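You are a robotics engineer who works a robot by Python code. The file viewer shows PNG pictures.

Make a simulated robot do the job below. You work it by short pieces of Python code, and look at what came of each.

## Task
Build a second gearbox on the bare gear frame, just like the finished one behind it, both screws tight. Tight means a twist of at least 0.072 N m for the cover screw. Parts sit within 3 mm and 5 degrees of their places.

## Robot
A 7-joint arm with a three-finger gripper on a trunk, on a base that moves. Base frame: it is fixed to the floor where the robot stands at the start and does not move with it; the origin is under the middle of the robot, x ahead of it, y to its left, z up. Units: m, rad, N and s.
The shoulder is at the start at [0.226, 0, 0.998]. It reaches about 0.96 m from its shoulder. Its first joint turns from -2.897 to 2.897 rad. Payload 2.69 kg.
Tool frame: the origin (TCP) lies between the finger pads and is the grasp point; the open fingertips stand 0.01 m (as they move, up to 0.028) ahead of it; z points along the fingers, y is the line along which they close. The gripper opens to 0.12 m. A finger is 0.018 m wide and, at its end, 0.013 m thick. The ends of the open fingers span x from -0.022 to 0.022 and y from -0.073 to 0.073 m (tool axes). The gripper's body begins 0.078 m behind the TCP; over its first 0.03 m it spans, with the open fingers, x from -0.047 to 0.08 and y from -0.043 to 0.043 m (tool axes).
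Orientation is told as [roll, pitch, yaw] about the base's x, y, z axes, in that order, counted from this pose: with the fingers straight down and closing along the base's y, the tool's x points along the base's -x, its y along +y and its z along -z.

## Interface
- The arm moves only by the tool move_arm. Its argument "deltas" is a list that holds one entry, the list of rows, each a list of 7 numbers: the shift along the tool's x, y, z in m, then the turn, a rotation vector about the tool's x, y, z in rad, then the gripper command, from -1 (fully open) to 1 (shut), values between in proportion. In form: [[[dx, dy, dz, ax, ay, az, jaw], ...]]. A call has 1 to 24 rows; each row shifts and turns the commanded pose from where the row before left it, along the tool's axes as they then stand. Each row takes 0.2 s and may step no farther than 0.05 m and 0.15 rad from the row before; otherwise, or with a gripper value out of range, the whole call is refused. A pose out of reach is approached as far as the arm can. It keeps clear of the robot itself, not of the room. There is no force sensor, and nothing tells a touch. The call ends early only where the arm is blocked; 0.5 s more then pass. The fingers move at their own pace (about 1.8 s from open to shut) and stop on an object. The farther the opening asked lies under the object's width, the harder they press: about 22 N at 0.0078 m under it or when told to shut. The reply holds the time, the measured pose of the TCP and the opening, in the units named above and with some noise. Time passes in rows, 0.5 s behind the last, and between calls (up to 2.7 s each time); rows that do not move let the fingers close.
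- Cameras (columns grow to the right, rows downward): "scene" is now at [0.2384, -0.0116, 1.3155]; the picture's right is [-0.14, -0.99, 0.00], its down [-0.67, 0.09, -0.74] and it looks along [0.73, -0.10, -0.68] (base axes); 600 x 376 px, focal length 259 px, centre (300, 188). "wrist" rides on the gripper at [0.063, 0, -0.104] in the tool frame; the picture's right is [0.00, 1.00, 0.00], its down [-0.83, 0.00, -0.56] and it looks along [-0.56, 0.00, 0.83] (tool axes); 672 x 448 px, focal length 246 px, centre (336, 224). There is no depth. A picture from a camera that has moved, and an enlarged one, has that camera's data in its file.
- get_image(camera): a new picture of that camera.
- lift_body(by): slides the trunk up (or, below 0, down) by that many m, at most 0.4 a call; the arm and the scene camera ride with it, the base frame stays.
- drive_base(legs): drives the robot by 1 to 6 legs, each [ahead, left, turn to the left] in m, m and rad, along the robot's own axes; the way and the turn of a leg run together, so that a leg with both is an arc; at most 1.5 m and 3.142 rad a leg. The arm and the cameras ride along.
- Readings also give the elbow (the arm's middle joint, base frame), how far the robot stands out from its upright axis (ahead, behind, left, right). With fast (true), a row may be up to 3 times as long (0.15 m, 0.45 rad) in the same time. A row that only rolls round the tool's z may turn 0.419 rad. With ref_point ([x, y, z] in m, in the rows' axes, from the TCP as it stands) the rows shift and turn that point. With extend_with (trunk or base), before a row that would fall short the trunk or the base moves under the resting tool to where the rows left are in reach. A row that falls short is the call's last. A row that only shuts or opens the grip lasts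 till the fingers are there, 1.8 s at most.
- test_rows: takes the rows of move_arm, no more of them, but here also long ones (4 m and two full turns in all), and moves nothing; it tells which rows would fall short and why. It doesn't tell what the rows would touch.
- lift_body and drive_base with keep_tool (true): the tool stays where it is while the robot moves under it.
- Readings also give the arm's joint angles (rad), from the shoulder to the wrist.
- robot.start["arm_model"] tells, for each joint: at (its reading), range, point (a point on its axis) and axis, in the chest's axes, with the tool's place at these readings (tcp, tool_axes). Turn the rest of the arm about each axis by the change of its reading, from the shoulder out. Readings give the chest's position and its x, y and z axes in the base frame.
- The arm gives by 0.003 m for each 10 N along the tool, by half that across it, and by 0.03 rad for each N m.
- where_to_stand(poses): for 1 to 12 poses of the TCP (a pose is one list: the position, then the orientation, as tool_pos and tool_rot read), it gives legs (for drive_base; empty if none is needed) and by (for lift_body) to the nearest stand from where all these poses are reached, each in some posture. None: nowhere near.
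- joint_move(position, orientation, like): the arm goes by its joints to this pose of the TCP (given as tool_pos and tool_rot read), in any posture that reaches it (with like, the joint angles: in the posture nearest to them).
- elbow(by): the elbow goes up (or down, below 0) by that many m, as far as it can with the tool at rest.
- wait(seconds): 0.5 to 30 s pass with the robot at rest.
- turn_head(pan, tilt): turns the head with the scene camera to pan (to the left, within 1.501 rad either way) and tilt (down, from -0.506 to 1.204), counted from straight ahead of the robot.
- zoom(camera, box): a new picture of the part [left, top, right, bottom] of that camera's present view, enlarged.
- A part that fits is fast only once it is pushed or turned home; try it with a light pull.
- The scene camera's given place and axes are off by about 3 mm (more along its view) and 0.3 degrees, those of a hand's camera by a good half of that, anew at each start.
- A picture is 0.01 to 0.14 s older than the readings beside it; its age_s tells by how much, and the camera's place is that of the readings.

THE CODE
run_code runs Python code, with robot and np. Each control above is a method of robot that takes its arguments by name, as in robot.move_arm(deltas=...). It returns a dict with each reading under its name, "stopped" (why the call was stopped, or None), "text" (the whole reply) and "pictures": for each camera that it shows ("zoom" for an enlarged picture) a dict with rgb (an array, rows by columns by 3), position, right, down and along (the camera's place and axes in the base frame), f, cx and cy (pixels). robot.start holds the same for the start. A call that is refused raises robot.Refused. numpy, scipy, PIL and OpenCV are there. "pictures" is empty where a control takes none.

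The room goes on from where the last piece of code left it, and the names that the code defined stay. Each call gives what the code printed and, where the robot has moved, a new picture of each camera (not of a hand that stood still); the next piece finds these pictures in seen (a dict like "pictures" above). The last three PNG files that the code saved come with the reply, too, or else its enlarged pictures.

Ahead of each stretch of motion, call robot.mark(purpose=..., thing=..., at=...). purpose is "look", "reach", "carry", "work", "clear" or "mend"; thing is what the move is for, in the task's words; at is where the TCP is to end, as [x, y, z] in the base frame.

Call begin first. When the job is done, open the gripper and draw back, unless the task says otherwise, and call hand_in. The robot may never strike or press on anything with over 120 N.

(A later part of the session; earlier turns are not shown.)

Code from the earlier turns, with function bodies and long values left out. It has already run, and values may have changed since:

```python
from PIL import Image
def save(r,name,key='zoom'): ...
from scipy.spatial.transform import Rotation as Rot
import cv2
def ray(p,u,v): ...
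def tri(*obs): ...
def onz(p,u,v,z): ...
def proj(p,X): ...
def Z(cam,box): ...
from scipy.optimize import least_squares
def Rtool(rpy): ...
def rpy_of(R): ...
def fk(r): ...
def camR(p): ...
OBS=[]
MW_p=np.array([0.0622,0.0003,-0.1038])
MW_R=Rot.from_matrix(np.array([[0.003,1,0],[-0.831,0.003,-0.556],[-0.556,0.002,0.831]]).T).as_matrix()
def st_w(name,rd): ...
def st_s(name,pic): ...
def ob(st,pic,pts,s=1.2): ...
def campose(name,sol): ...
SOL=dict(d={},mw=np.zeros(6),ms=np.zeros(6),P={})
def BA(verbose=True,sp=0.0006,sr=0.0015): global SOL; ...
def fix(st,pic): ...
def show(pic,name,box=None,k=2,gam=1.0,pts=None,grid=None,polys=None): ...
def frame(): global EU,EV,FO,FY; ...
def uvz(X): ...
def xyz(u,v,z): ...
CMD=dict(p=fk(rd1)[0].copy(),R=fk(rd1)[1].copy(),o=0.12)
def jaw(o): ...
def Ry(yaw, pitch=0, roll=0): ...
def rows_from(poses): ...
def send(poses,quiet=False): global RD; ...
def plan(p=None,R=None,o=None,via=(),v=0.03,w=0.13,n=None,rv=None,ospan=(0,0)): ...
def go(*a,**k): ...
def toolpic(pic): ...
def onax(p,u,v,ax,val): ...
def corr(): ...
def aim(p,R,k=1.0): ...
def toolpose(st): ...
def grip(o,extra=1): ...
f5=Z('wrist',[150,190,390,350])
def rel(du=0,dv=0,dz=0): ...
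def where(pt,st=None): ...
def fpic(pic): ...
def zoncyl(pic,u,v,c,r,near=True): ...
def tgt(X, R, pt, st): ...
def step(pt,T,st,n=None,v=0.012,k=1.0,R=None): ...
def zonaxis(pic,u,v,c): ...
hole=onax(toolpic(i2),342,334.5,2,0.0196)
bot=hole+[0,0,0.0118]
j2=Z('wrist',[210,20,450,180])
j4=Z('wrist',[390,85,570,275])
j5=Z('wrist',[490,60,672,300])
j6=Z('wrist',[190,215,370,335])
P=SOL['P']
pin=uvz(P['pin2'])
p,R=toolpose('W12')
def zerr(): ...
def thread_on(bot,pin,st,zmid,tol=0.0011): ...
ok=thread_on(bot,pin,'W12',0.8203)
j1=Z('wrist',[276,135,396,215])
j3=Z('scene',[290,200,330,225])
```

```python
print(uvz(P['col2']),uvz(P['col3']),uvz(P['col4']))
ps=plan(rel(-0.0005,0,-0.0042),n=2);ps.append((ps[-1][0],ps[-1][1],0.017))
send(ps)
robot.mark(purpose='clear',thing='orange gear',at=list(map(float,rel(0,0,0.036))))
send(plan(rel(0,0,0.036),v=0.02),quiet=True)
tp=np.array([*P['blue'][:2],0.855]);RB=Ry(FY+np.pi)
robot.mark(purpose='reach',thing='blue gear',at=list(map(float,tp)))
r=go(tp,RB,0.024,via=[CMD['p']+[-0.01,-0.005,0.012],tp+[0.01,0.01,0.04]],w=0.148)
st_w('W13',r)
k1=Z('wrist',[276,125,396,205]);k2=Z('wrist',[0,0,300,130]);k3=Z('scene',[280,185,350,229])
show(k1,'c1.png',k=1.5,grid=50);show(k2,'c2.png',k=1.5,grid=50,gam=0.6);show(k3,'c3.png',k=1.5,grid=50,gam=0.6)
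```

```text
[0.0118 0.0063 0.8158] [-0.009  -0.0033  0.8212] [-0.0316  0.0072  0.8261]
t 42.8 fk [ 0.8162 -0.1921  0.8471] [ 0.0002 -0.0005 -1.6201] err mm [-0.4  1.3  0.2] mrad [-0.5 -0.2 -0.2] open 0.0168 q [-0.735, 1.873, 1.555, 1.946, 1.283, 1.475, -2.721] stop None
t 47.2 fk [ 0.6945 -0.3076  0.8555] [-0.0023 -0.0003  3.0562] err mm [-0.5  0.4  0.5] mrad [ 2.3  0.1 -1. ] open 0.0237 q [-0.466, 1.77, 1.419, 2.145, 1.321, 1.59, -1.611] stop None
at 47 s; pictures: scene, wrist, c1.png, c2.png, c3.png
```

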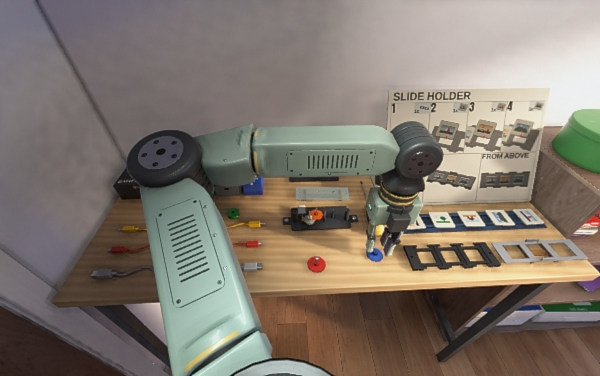

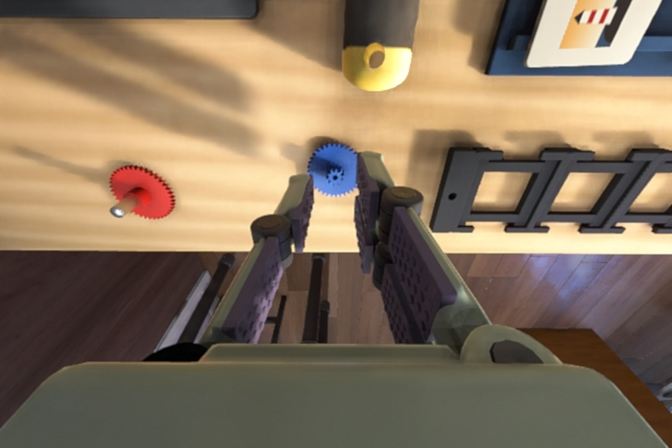

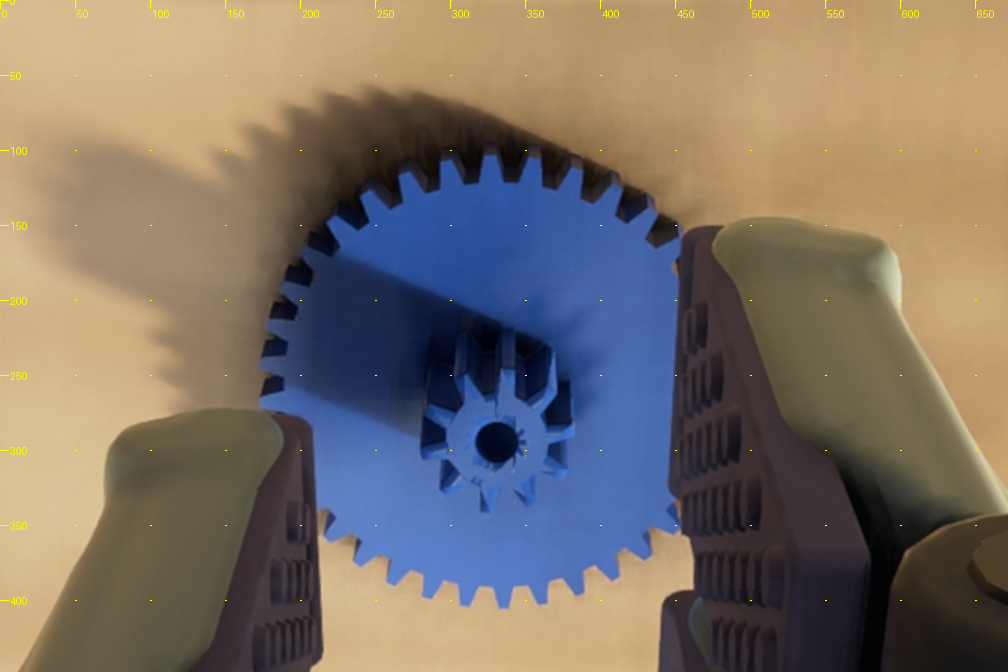

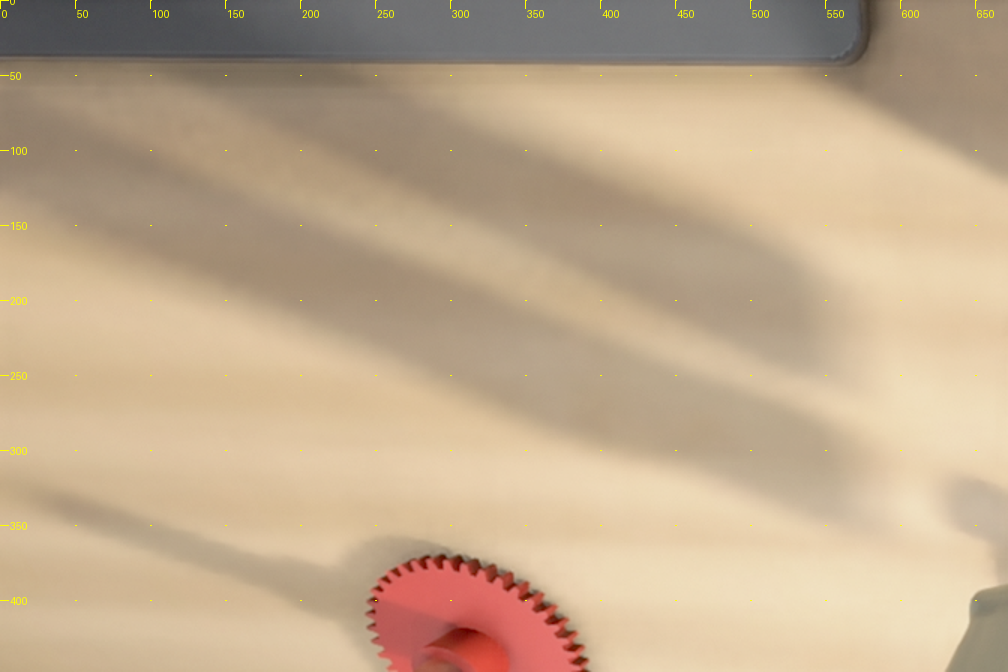

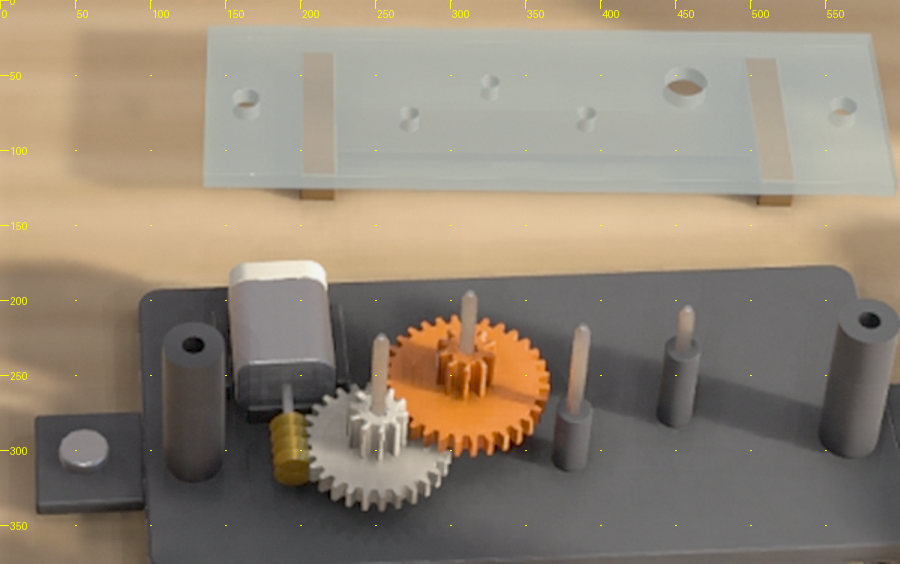

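```python
k4=Z('wrist',[90,150,195,230]);show(k4,'c0.png',k=1.5,grid=50)
ob('W13',k1,dict(blue=(331,294.5)))
BA(verbose=False);frame();P=SOL['P'];print(SOL['d']['W13'],P['blue'])
p,R=toolpose('W13');print(R.T@(P['blue']-p))
tp=tgt(P['blue'],RB,[0,0.0008,0.0203],'W13')
robot.mark(purpose='reach',thing='blue gear',at=list(map(float,tp)))
r=go(*aim(tp,RB,0.5),0.024,v=0.012)
st_w('W14',r)
i1=Z('wrist',[276,135,396,215]);show(i1,'c1.png',k=1.5,grid=50)
p,R=fk(r);g=R.T@(P['blue']-p-SOL['d']['W13'][:3]);print(g)
if abs(g[0])<0.0015 and abs(g[1])<0.003 and 0.0188<g[2]<0.022:
    r=grip(0.001)
    i2=Z('wrist',[276,135,396,215]);show(i2,'c2.png',k=1.5,grid=50,gam=0.7)
```

```text
rms 0.5142295573867699 mw [ 0.0009  0.0001  0.0002 -0.0026 -0.0002 -0.0012] ms [ 0.0008 -0.0001 -0.0013 -0.0014  0.0061 -0.0043]
[ 0.0001 -0.0003 -0.0001 -0.0001 -0.     -0.    ] [ 0.695  -0.3078  0.8131]
[0.0004 0.     0.0424]
t 48.1 fk [ 0.695  -0.3054  0.8326] [-0.0021 -0.0021  3.0589] err mm [-0.2  1.5 -0.6] mrad [3.4 2.  1.2] open 0.0237 q [-0.471, 1.745, 1.468, 2.162, 1.367, 1.56, -1.616] stop None
[0.0001 0.0021 0.0194]
t 49.1 fk [ 0.695  -0.3058  0.8333] [-0.0004 -0.001   3.0586] err mm [-0.2  1.1  0.1] mrad [1.6 1.  0.9] open 0.0061 q [-0.471, 1.745, 1.466, 2.162, 1.367, 1.56, -1.616] stop None
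at 49 s; pictures: scene, wrist, c0.png, c1.png, c2.png
```

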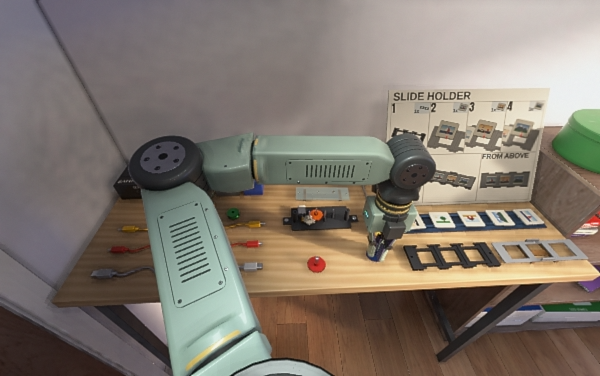

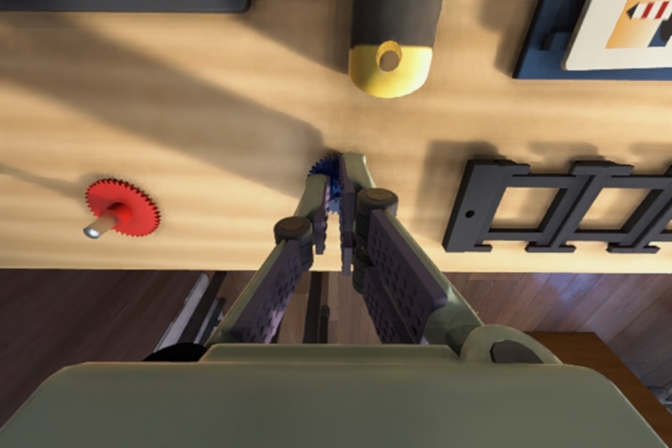

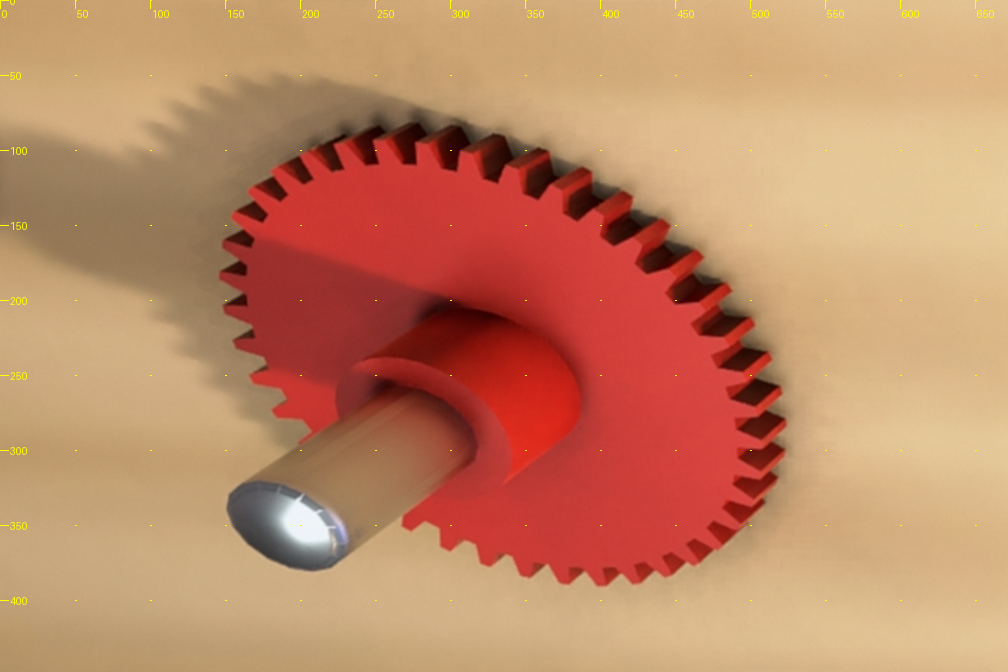

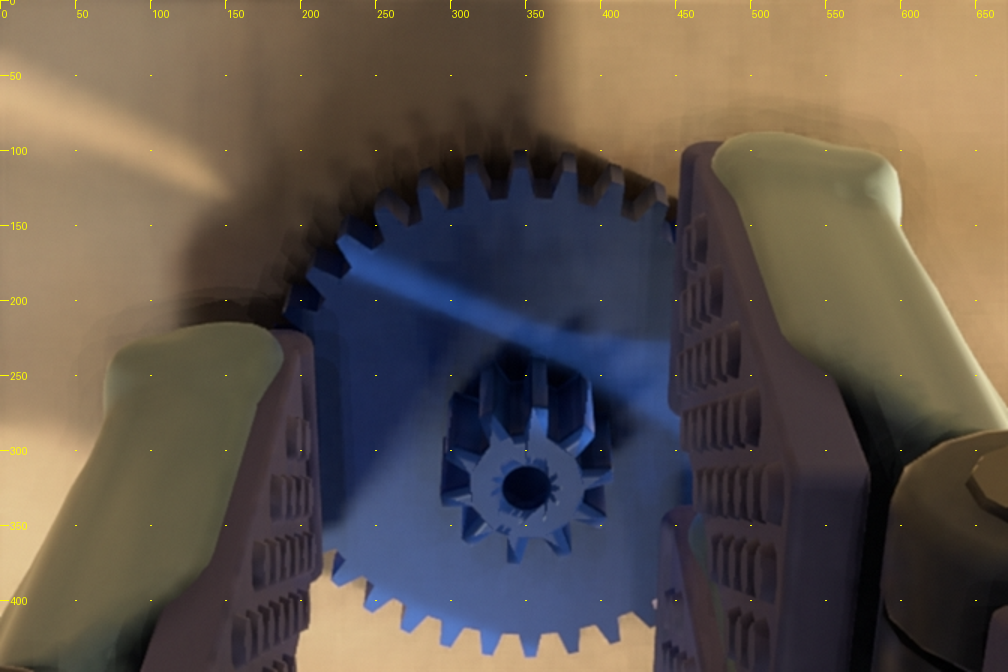

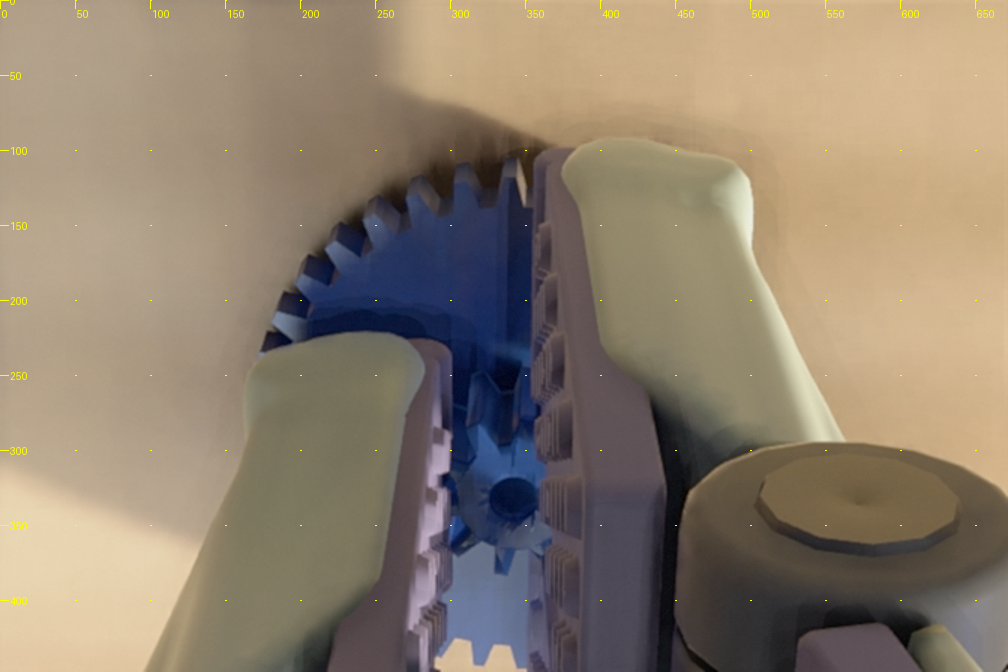

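```python
ob('W14',i1,dict(blue=(351,324)))
hole=onax(toolpic(i2),342,332.5,2,0.0201);bot=hole+[0,0,0.0118];print(hole)
RB2=Ry(FY+np.radians(90))
tp=tgt(P['pin3']+[0,0,0.004],RB2,bot,'W9')
robot.mark(purpose='carry',thing='blue gear',at=list(map(float,tp)))
r=go(tp,RB2,via=[CMD['p']+[0,0,0.04],CMD['p']+[0.005,0.01,0.07],tp+[-0.01,-0.005,0.02]],w=0.148)
st_w('W15',r)
j1=Z('wrist',[276,135,396,215]);j2=Z('wrist',[210,20,450,180]);j3=Z('scene',[280,185,350,229])
show(j1,'c1.png',k=1.5,grid=50,gam=0.7);show(j2,'c2.png',k=1.5,grid=50,gam=0.6);show(j3,'c3.png',k=1.5,grid=50,gam=0.6)
```

```text
[-0.0001  0.0012  0.0201]
t 52.2 fk [ 0.8072 -0.2104  0.88  ] [ 0.001  -0.0011  1.4895] err mm [-0.5  2.1 -1.1] mrad [1.2 0.9 3.3] open 0.0061 q [-0.679, 1.74, 1.382, 1.932, 1.344, 1.686, 0.37] stop None
at 52 s; pictures: scene, wrist, c1.png, c2.png, c3.png
```

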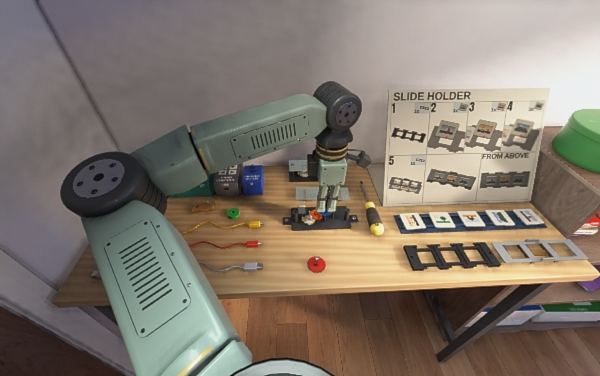

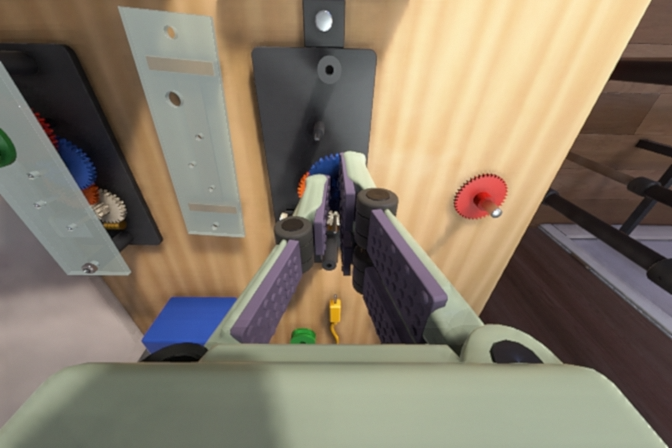

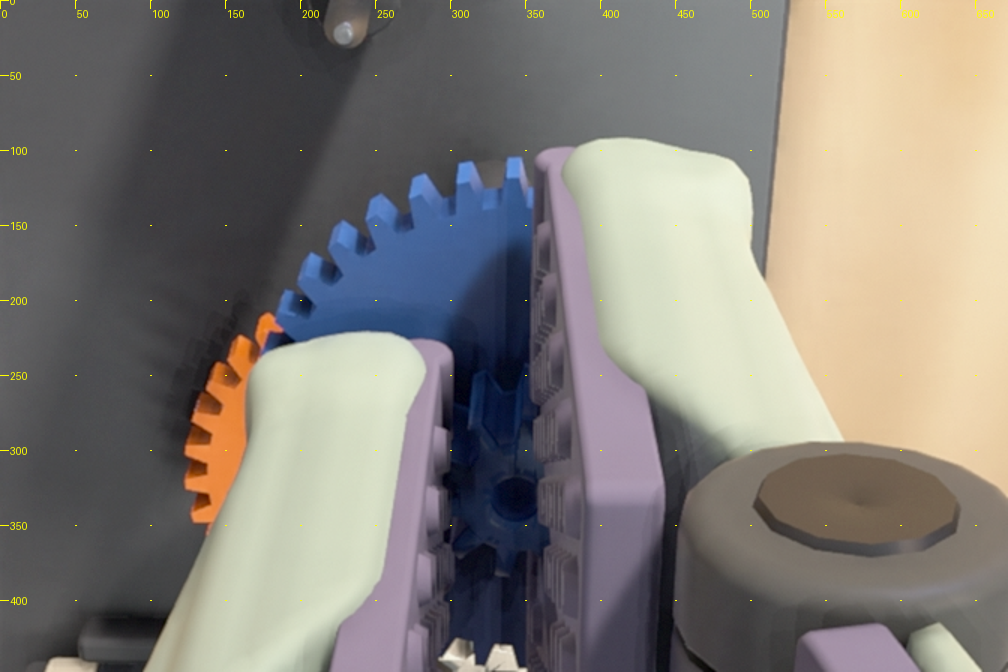

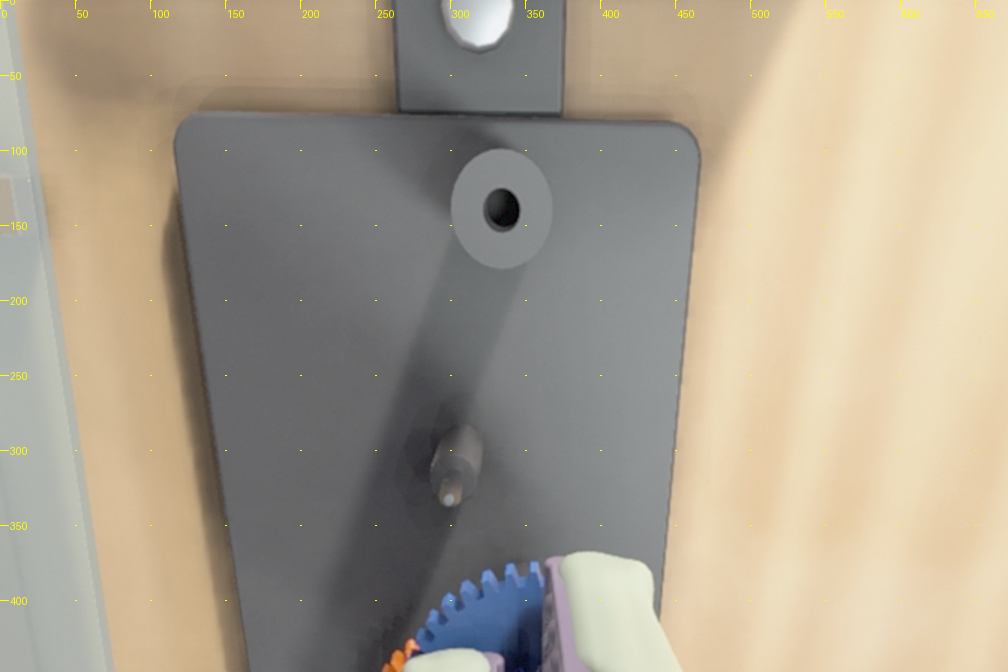

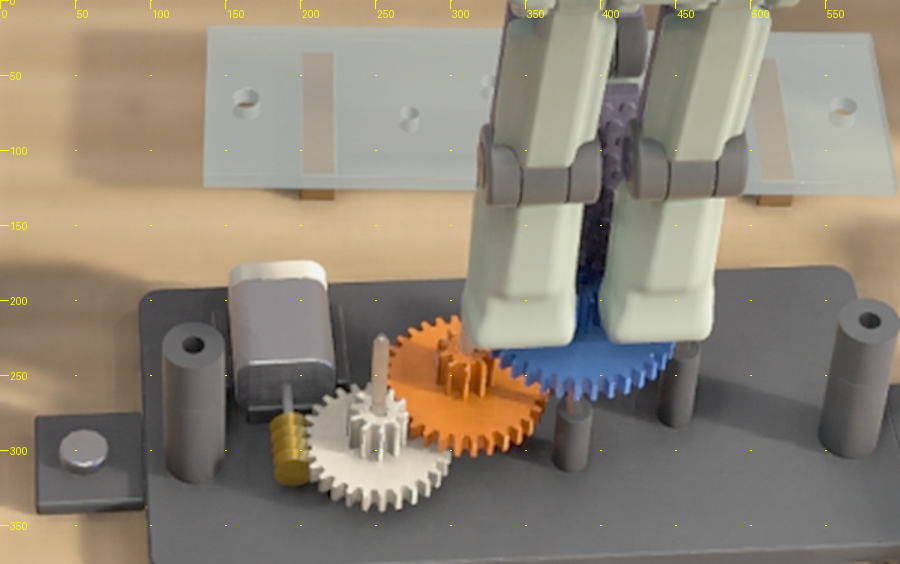

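```python
j4=Z('wrist',[290,210,395,280]);j5=Z('wrist',[95,0,290,130]);j6=Z('wrist',[110,120,305,250])
show(j4,'c1.png',k=1.5,grid=50,gam=0.6);show(j5,'c2.png',k=1.5,grid=50);show(j6,'c3.png',k=1.5,grid=50)
```

```text
at 52 s; pictures: c1.png, c2.png, c3.png
```

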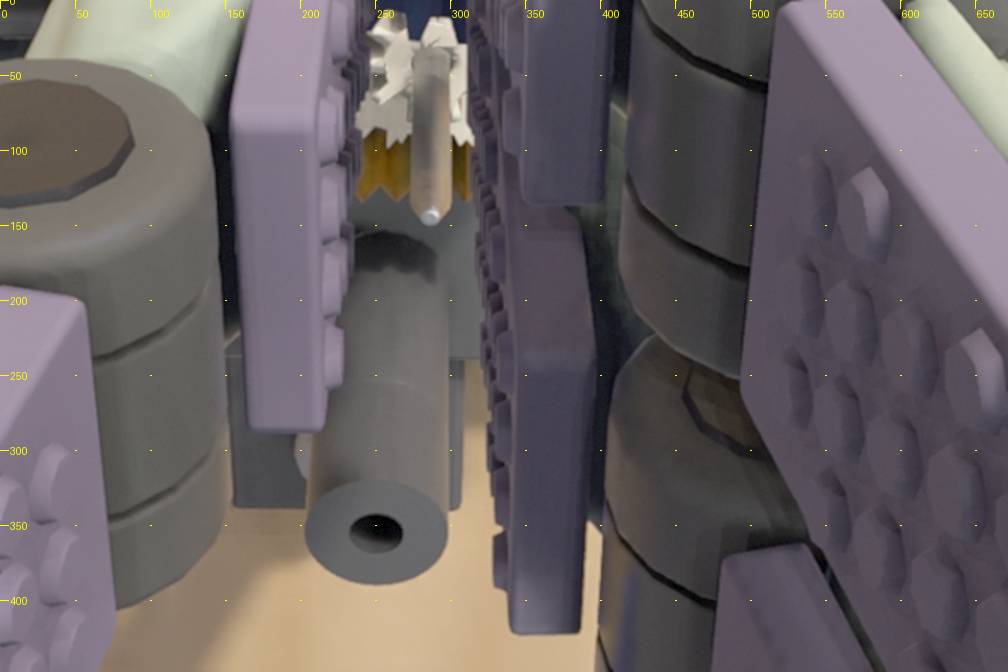

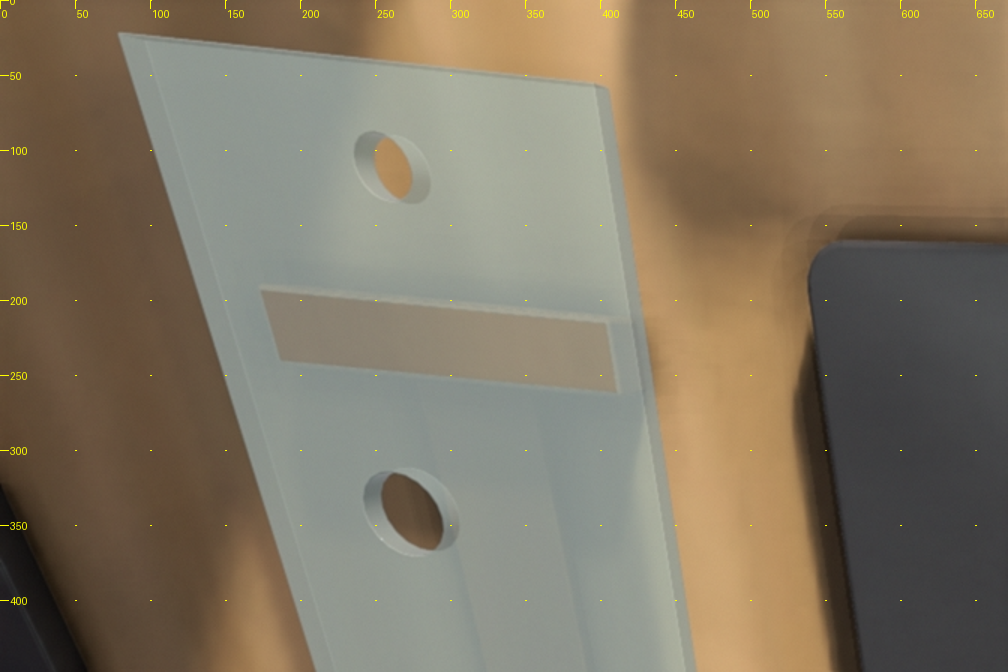

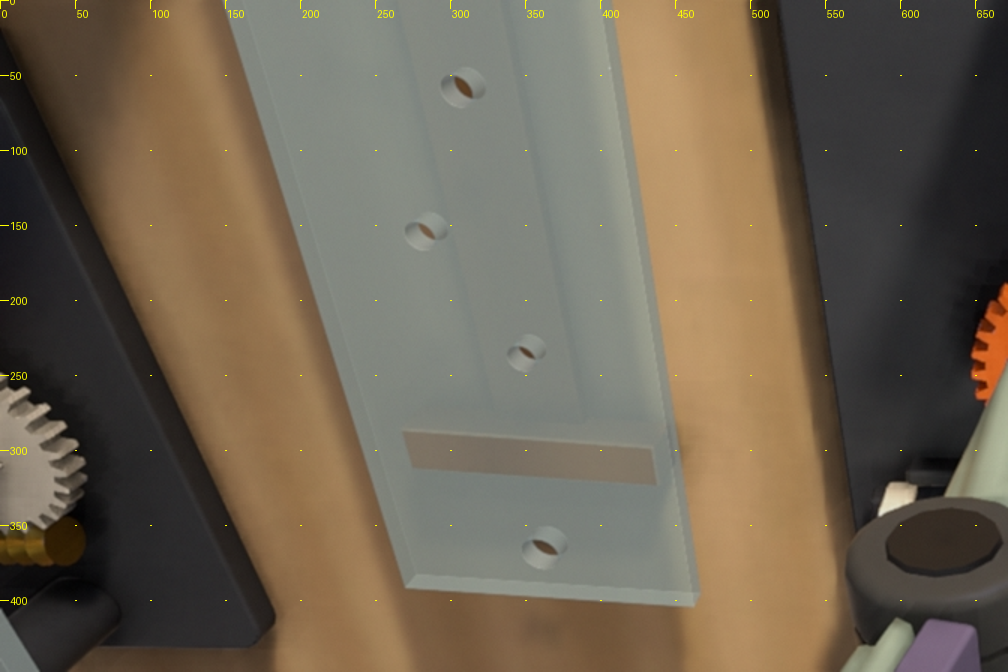

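```python
st_s('S15',j3)
ob('S15',j3,dict(postL=(129,229.5),postR=(579.5,213.5),pin1=(255,225),boltL=(55.5,299.5),chR=(561.5,72),chL=(164,66),ch1=(273,76.5),cFL=(136,116),cBL=(139,18),cBR=(580,23)))
ob('W15',j1,dict(pin4=(229,22.5)))
ob('W15',j2,dict(postR=(334.5,140),pin4=(299.5,333),col4=(302,319.5)))
ob('W15',j4,dict(pin1=(286.5,144),postL=(251,355.5)))
ob('W15',j5,dict(chR=(255,110),chB=(269,341),cBR=(79,22),cFR=(397,57)),s=1.6)
ob('W15',j6,dict(ch3=(305,60),ch2=(280.5,156),ch1=(348,237.5),chL=(360,368),cBL=(270,392),cFL=(463,404)),s=1.6)
ob('W4',f5,dict(cFR=(21,51),cBR=(71,183),cBL=(547,207)),s=2)
BA(verbose=False);frame();P=SOL['P'];print(SOL['d']['W15'])
for k in 'chL ch1 ch2 ch3 chB chR cFL cBL cBR cFR'.split(): print(k,uvz(P[k]))
pin=uvz(P['pin3']);print(pin,where(bot,'W15'))
ok=thread_on(bot,pin,'W15',0.8245);print(ok)
j1=Z('wrist',[276,135,396,215]);j3=Z('scene',[300,200,340,225])
show(j1,'c1.png',k=1.2,grid=50,gam=0.6);show(j3,'c2.png',k=1.2,grid=50,gam=0.6)
```

```text
rms 0.5044265249240083 mw [ 0.0009  0.0002  0.0002 -0.0023  0.0002 -0.0019] ms [ 0.0008 -0.0001 -0.0013 -0.0016  0.0059 -0.0048]
[-0.0006 -0.001   0.0006 -0.0005 -0.0003  0.0053]
chL [0.0502 0.0989 0.8109]
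ch1 [0.0145 0.0922 0.811 ]
ch2 [-0.0043  0.1014  0.811 ]
ch3 [-0.0244  0.0902  0.811 ]
chB [-0.0478  0.0996  0.8106]
chR [-0.0815  0.0898  0.8108]
cFL [0.0605 0.0751 0.8118]
cBL [0.0576 0.1231 0.8112]
cBR [-0.0919  0.1129  0.8112]
cFR [-0.0884  0.0649  0.8115]
[-0.009  -0.0034  0.8453] [-0.0075 -0.0048  0.8488]
t 52.6 fk [ 0.8094 -0.2113  0.8778] [ 0.0014 -0.0025  1.4909] err mm [ 0.7  2.4 -0.9] mrad [2.6 1.2 4.7] open 0.0061 q [-0.674, 1.738, 1.388, 1.925, 1.349, 1.684, 0.372] stop None
   at [-0.0082 -0.0026  0.8465] off mm [0.8 0.8 0.2]
t 53.1 fk [ 0.808  -0.2137  0.8771] [-0.0007 -0.0018  1.4892] err mm [-0.2  0.5 -0.8] mrad [ 1.7 -0.9  3.1] open 0.0061 q [-0.672, 1.737, 1.388, 1.93, 1.351, 1.682, 0.367] stop None
   at [-0.0107 -0.0037  0.8459] off mm [-1.7 -0.4  0.1]
False
at 53 s; pictures: scene, wrist, c1.png, c2.png
```

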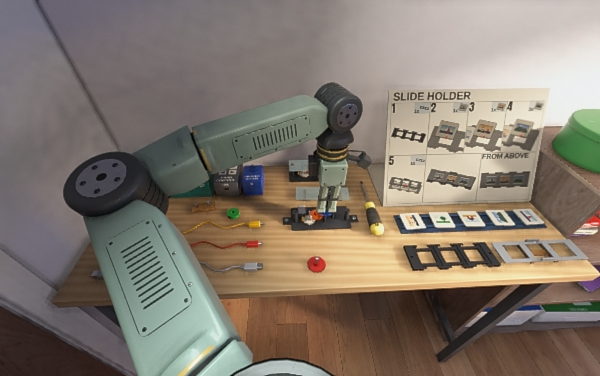

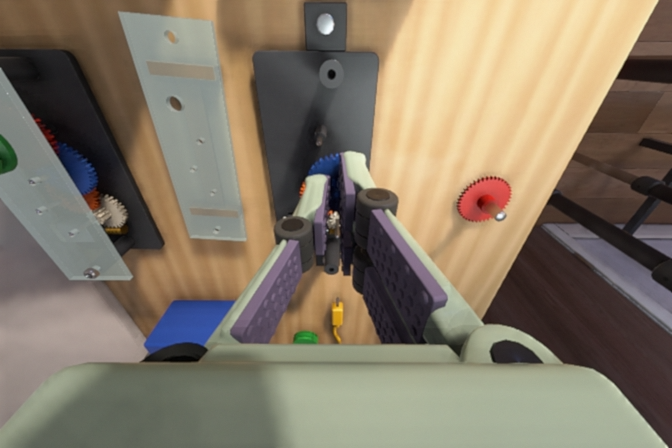

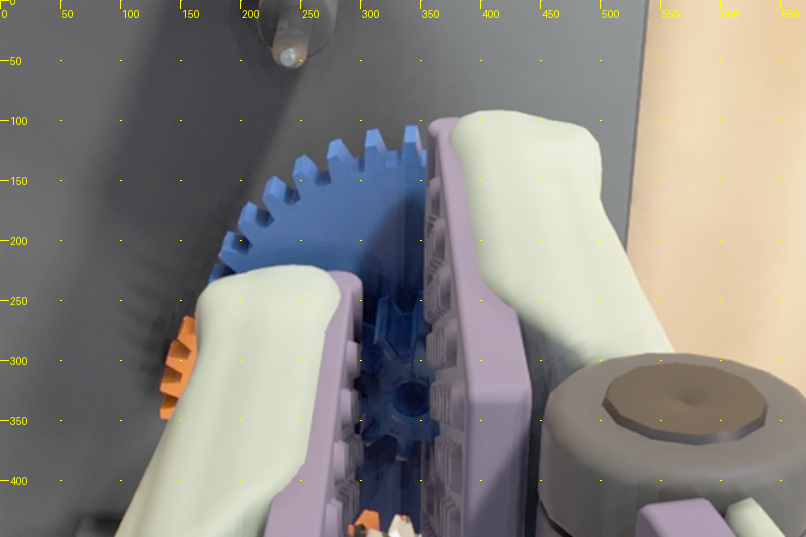

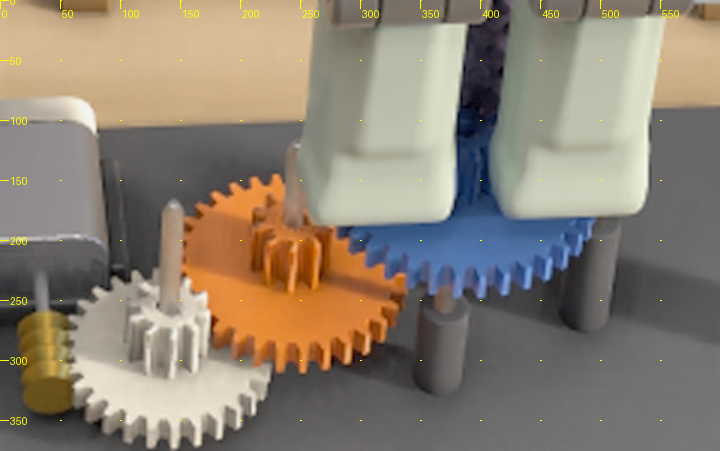

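```python
def boxof(pic,cam='wrist'):
    f0,cx,cy=(246.3,336,224) if cam=='wrist' else (259.4,300,188)
    s=pic['f']/f0;l=cx-pic['cx']/s;t=cy-pic['cy']/s;h,w=pic['rgb'].shape[:2]
    return [float(l),float(t),float(l+w/s),float(t+h/s)]
def gray(p): return cv2.GaussianBlur(cv2.cvtColor(p['rgb'],cv2.COLOR_RGB2GRAY).astype(np.float32),(0,0),1.0)
def match(g0,g1,u,v,u1,v1,h=16,S=40):
    t=cv2.getRectSubPix(g0,(2*h+1,2*h+1),(u-.5,v-.5));ui,vi=int(round(u1)),int(round(v1))
    w=cv2.getRectSubPix(g1,(2*(h+S)+1,2*(h+S)+1),(ui,vi));c=cv2.matchTemplate(w,t,cv2.TM_CCOEFF_NORMED)
    _,m,_,(x,y)=cv2.minMaxLoc(c)
    if not(0<x<2*S and 0<y<2*S): return None
    dx=(c[y,x-1]-c[y,x+1])/(2*(c[y,x-1]-2*c[y,x]+c[y,x+1]));dy=(c[y-1,x]-c[y+1,x])/(2*(c[y-1,x]-2*c[y,x]+c[y+1,x]))
    return ui+x-S+dx+.5,vi+y-S+dy+.5,m
def locate(ref,pics,skip=(),verbose=False):
    p0,R0_=fk(RD);d=SOL['d'][ref];p0=p0+d[:3];R0_=Rot.from_rotvec(d[3:]).as_matrix()@R0_
    mp=MW_p+SOL['mw'][:3];mR=MW_R@Rot.from_rotvec(SOL['mw'][3:]).as_matrix()
    names=sorted({o[1] for o in OBS if o[0]==ref and o[1] in SOL['P'] and o[1] not in skip});M=[]
    for pic in pics:
        new=Z('wrist',[round(b,2) for b in boxof(pic)]);g0,g1=gray(pic),gray(new);F=fix(ref,pic)
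        C=R0_@mR;N=dict(new);N.update(position=p0+R0_@mp,right=C[:,0],down=C[:,1],along=C[:,2])
        for k in names:
            X=SOL['P'][k];a=proj(F,X);b=proj(N,X)
            if min(a.min(),b.min())<18 or max(a[0],b[0])>654 or max(a[1],b[1])>430: continue
            m=match(g0,g1,*a,*b,S=25)
            if m and m[2]>0.85: M.append((k,X,(m[0]-new['cx'])/new['f'],(m[1]-new['cy'])/new['f'],0.8/new['f']))
    X=np.array([m[1] for m in M]);uv=np.array([m[2:4] for m in M]);sg=np.array([m[4] for m in M])
    def f(x):
        R=Rot.from_rotvec(x[3:]).as_matrix()@R0_;q=(X-(p0+x[:3]+R@mp))@(R@mR)
        return np.r_[((q[:,:2]/q[:,2:]-uv)/sg[:,None]).ravel(),x[:3]/0.001,x[3:]/0.003]
    s=least_squares(f,np.zeros(6),x_scale=.001,loss='soft_l1')
    if verbose: print([m[0] for m in M],s.fun[:-6].round(1))
    print('   located with',len(M),'rms %.2f'%np.sqrt((s.fun[:-6]**2).mean()),'vs fk mm',(s.x[:3]*1000).round(1))
    return p0+s.x[:3],Rot.from_rotvec(s.x[3:]).as_matrix()@R0_
ref15=[j2,j4,j5,j6]
p,R=locate('W15',ref15,verbose=True);print(uvz(p+R@bot),pin)
Image.fromarray(j1['rgb']).save('c1.png')
```

```text
['col4', 'pin4', 'postR', 'pin1', 'postL', 'cBR', 'cFR', 'chB', 'chR', 'cBL', 'cFL', 'ch1', 'ch2', 'ch3', 'chL'] [-0.2 -0.9  0.2 -0.2  0.3  0.3  0.1  0.4 -0.1 -0.1  0.1  0.   0.1  0.   0.1  0.1  0.   0.2 -0.1 -0.1 -0.2 -0.2 -0.5 -0.2 -0.1  0.2 -0.2 -0.3  0.3
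  0. ]
   located with 15 rms 0.25 vs fk mm [ 0.5  1.4 -0. ]
[-0.0092 -0.0034  0.8458] [-0.009  -0.0034  0.8453]
at 53 s; pictures: c1.png
```

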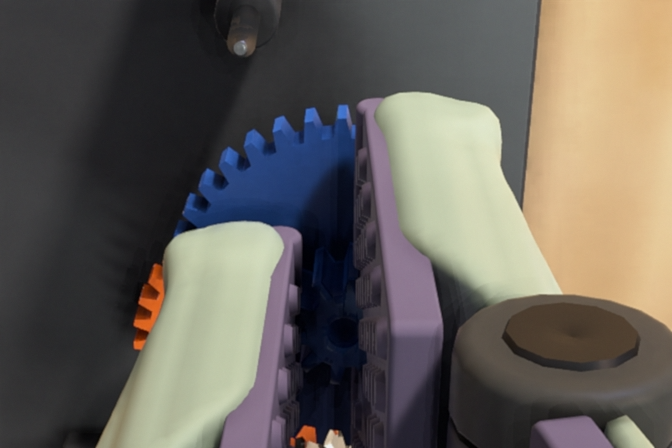

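```python
r=go(rel(0.0001,0,-0.006),n=2)
p,R=locate('W15',ref15);w=uvz(p+R@bot);print(w)
if w[2]<0.8415:
    r=go(rel(0,0,0.8218-w[2]),v=0.008)
    p,R=locate('W15',ref15);w=uvz(p+R@bot);print(w)
j1=Z('wrist',[276,135,396,215]);j3=Z('scene',[300,200,340,225])
show(j1,'c1.png',k=1.2,grid=50,gam=0.6);show(j3,'c2.png',k=1.2,grid=50,gam=0.6)
```

```text
t 53.8 fk [ 0.808  -0.2137  0.8719] [-0.003  -0.0011  1.4888] err mm [-0.2  0.4 -0. ] mrad [ 0.9 -3.1  2.6] open 0.0061 q [-0.674, 1.731, 1.396, 1.937, 1.361, 1.674, 0.365] stop None
   located with 14 rms 0.37 vs fk mm [0.9 1.5 0.3]
[-0.0091 -0.0029  0.841 ]
t 54.6 fk [ 0.8082 -0.2139  0.854 ] [-0.002  -0.0017  1.4908] err mm [0.1 0.3 1.3] mrad [ 1.5 -2.1  4.7] open 0.0061 q [-0.674, 1.71, 1.429, 1.948, 1.391, 1.651, 0.36] stop None
   located with 8 rms 0.98 vs fk mm [0.7 1.5 0.9]
[-0.0093 -0.0028  0.8236]
at 55 s; pictures: scene, wrist, c1.png, c2.png
```

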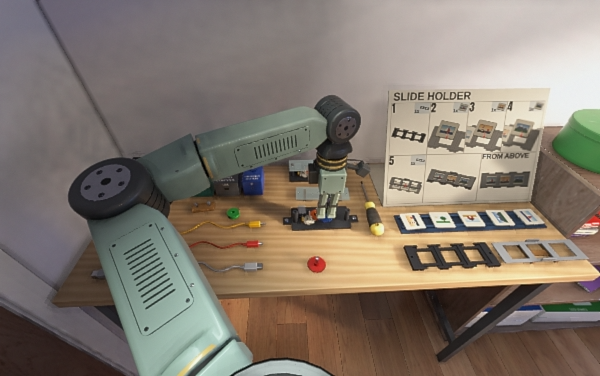

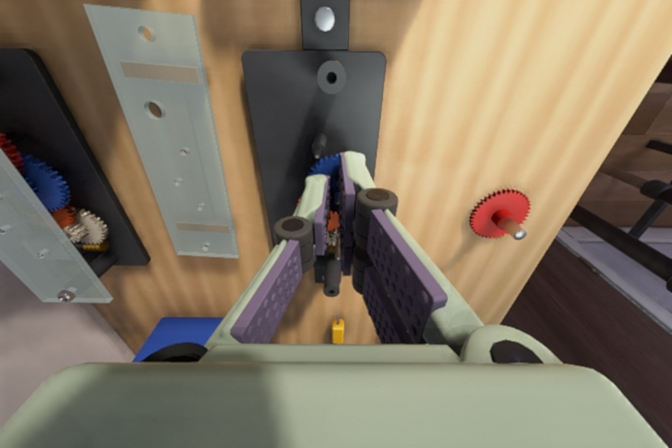

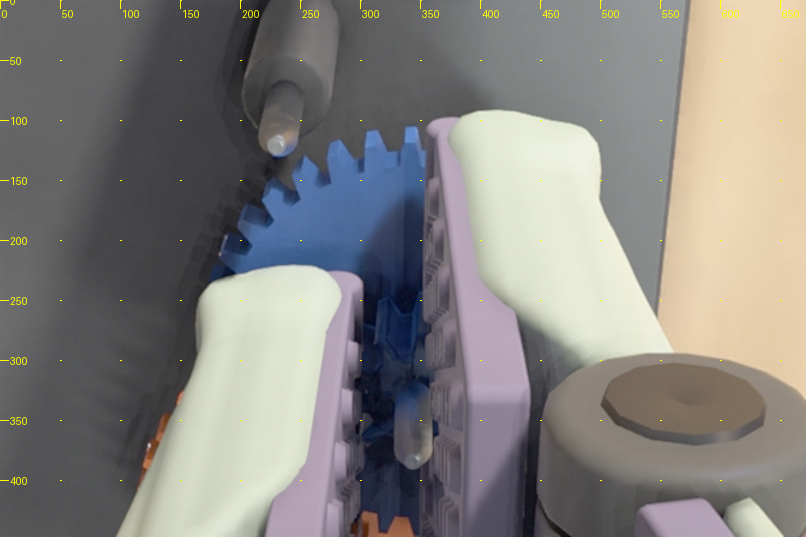

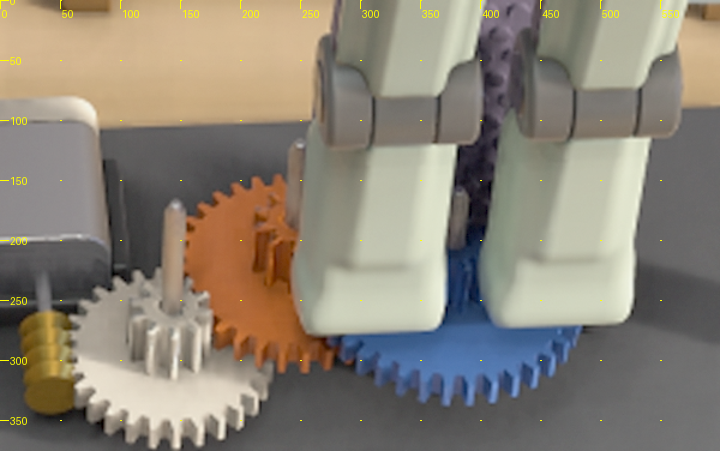

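```python
ps=plan(rel(0,0,-0.001),n=1);ps.append((ps[-1][0],ps[-1][1],0.017))
send(ps,quiet=True)
robot.mark(purpose='clear',thing='blue gear',at=list(map(float,rel(0,0,0.032))))
send(plan(rel(0,0,0.032),v=0.02),quiet=True)
tp=np.array([*P['redtop'][:2],0.865]);RR=Ry(FY+np.pi)
robot.mark(purpose='reach',thing='red gear',at=list(map(float,tp)))
r=go(tp,RR,0.028,via=[CMD['p']+[-0.01,0.003,0.012],tp+[0.01,0.0,0.03]],w=0.148)
st_w('W16',r)
k1=Z('wrist',[276,115,396,195]);k2=Z('wrist',[270,0,540,60]);k3=Z('scene',[280,185,350,229])
show(k1,'c1.png',k=1.5,grid=50);show(k2,'c2.png',k=1.5,grid=50,gam=0.6);show(k3,'c3.png',k=1.5,grid=50,gam=0.6)
```

```text
t 59.6 fk [ 0.6888 -0.1716  0.8636] [ 0.0016 -0.      3.0561] err mm [-0.1 -1.2 -1.4] mrad [-1.6  0.2 -0.6] open 0.0279 q [-0.942, 1.888, 1.367, 2.349, 1.204, 1.487, -1.339] stop None
at 60 s; pictures: scene, wrist, c1.png, c2.png, c3.png
```

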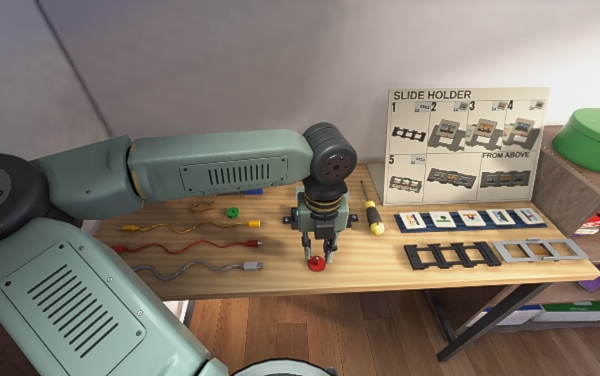

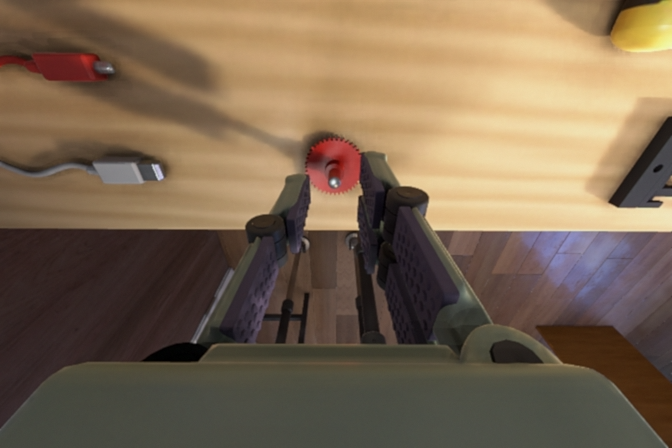

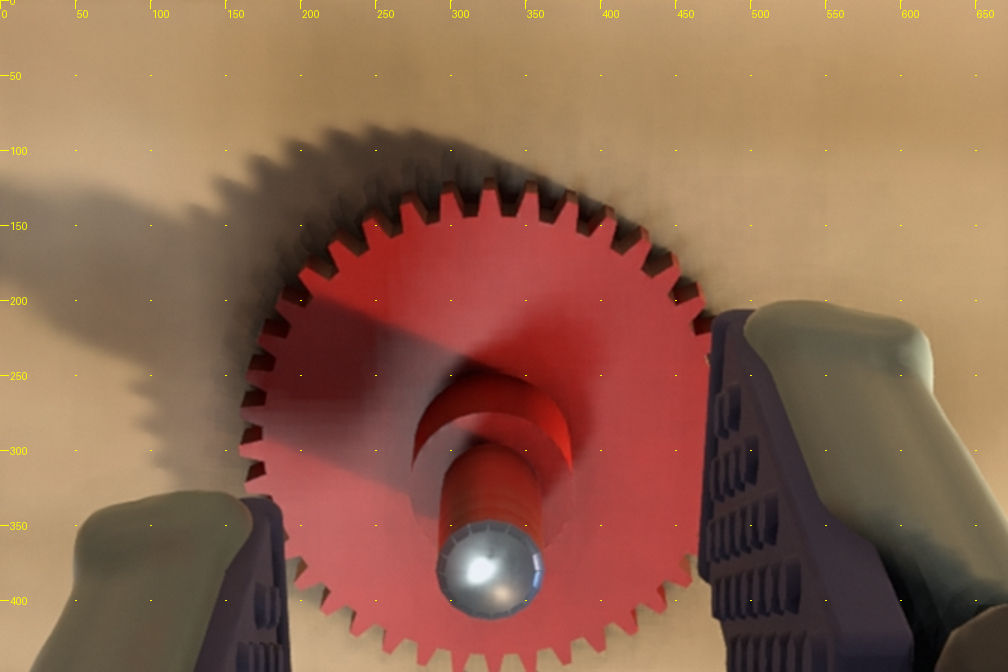

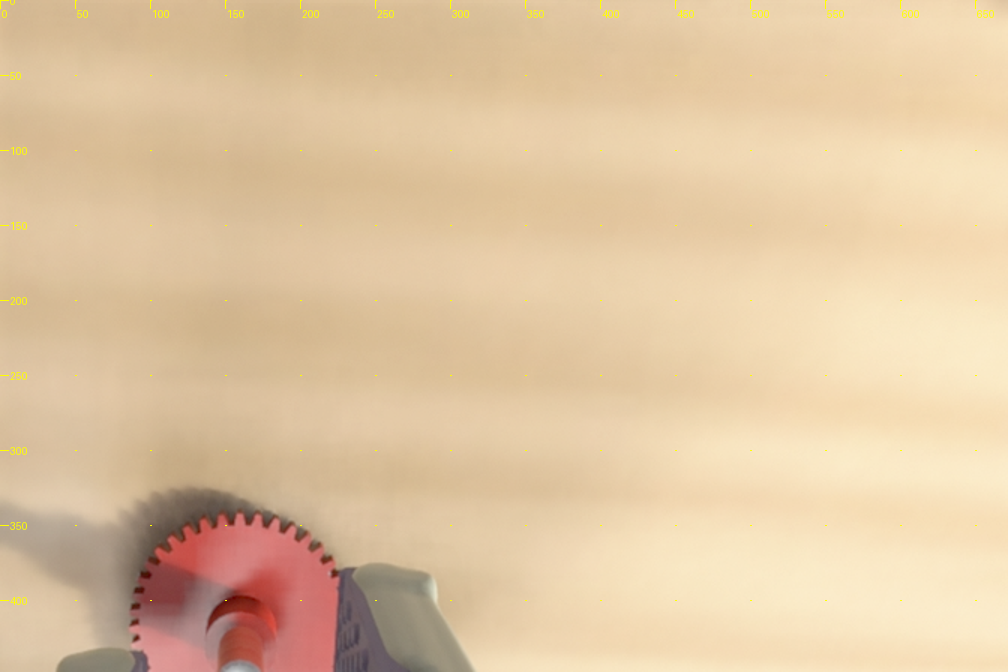

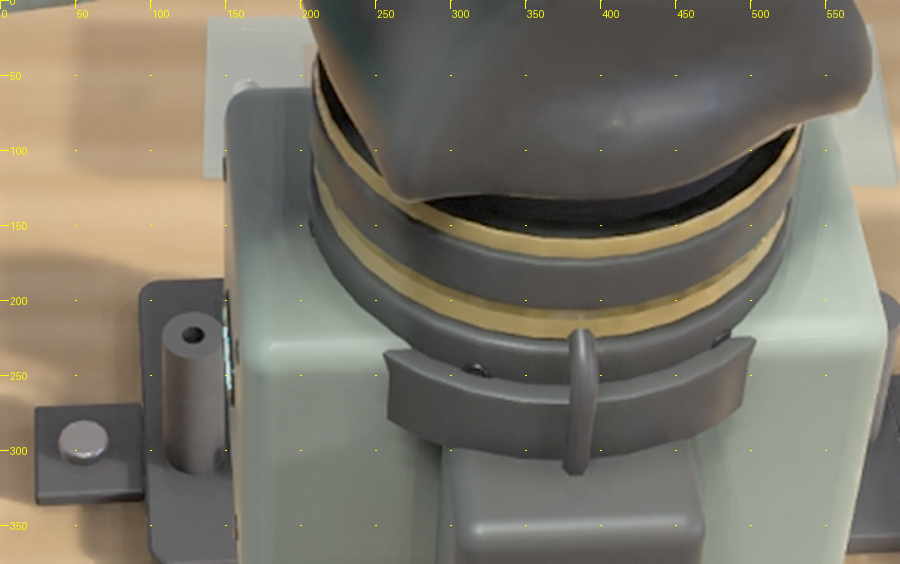

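```python
T=toolpic(k1)
for z in (0.058,0.059,0.060,0.061):
    a,b,c_=onax(T,160,275,2,z),onax(T,326.5,126,2,z),onax(T,331,451,2,z)
    print(z,np.linalg.norm(b-c_),(b+c_)/2,np.linalg.norm(a-(b+c_)/2))
ob('W16',k1,dict(redtop=(326.5,381)),s=2);ob('W13',k4,dict(redtop=(190,352)),s=3)
BA(verbose=False,sp=0.0008,sr=0.002);frame();P=SOL['P'];p,R=toolpose('W16');print(SOL['d']['W16'],P['redtop'],R.T@(P['redtop']-p))
```

```text
0.058 0.04150228777398532 [ 0.0003 -0.0002  0.058 ] 0.020722592460422743
0.059 0.04175910464290128 [-0.     -0.0002  0.059 ] 0.020850824218163175
0.06 0.04201592151181725 [-0.0004 -0.0002  0.06  ] 0.02097905597590361
0.061 0.04227273838073323 [-0.0008 -0.0002  0.061 ] 0.021107287733644044
rms 0.4911182581677922 mw [ 0.0009  0.0001  0.0002 -0.0025  0.0001 -0.0017] ms [ 0.0008 -0.     -0.0014 -0.0013  0.006  -0.0045]
[ 0.0001  0.0007 -0.      0.0001 -0.      0.    ] [ 0.6891 -0.1705  0.8287] [ 0.0001 -0.0005  0.0349]
at 60 s; pictures: none, as the robot has not moved
```

```python
tp=CMD['p']+RR@np.array([-0.0002,-0.0008,0.031])
robot.mark(purpose='reach',thing='red gear',at=list(map(float,tp)))
r=go(tp,RR,0.026,v=0.012)
i1=Z('wrist',[276,135,396,215]);show(i1,'c1.png',k=1.5,grid=50,gam=0.7)
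r=grip(0.001)
i2=Z('wrist',[276,145,396,225]);show(i2,'c2.png',k=1.5,grid=50,gam=0.7)
```

```text
t 60.7 fk [ 0.6878 -0.1701  0.8333] [ 0.0009 -0.0007  3.0543] err mm [-1.  -0.5 -0.7] mrad [-0.8  0.7 -2.4] open 0.0262 q [-0.935, 1.862, 1.449, 2.377, 1.281, 1.443, -1.354] stop None
t 61.5 fk [ 0.6879 -0.1695  0.8333] [ 0.0009 -0.0006  3.0563] err mm [-0.8  0.1 -0.7] mrad [-0.8  0.6 -0.4] open 0.0116 q [-0.937, 1.862, 1.449, 2.377, 1.281, 1.443, -1.354] stop None
at 62 s; pictures: scene, wrist, c1.png, c2.png
```

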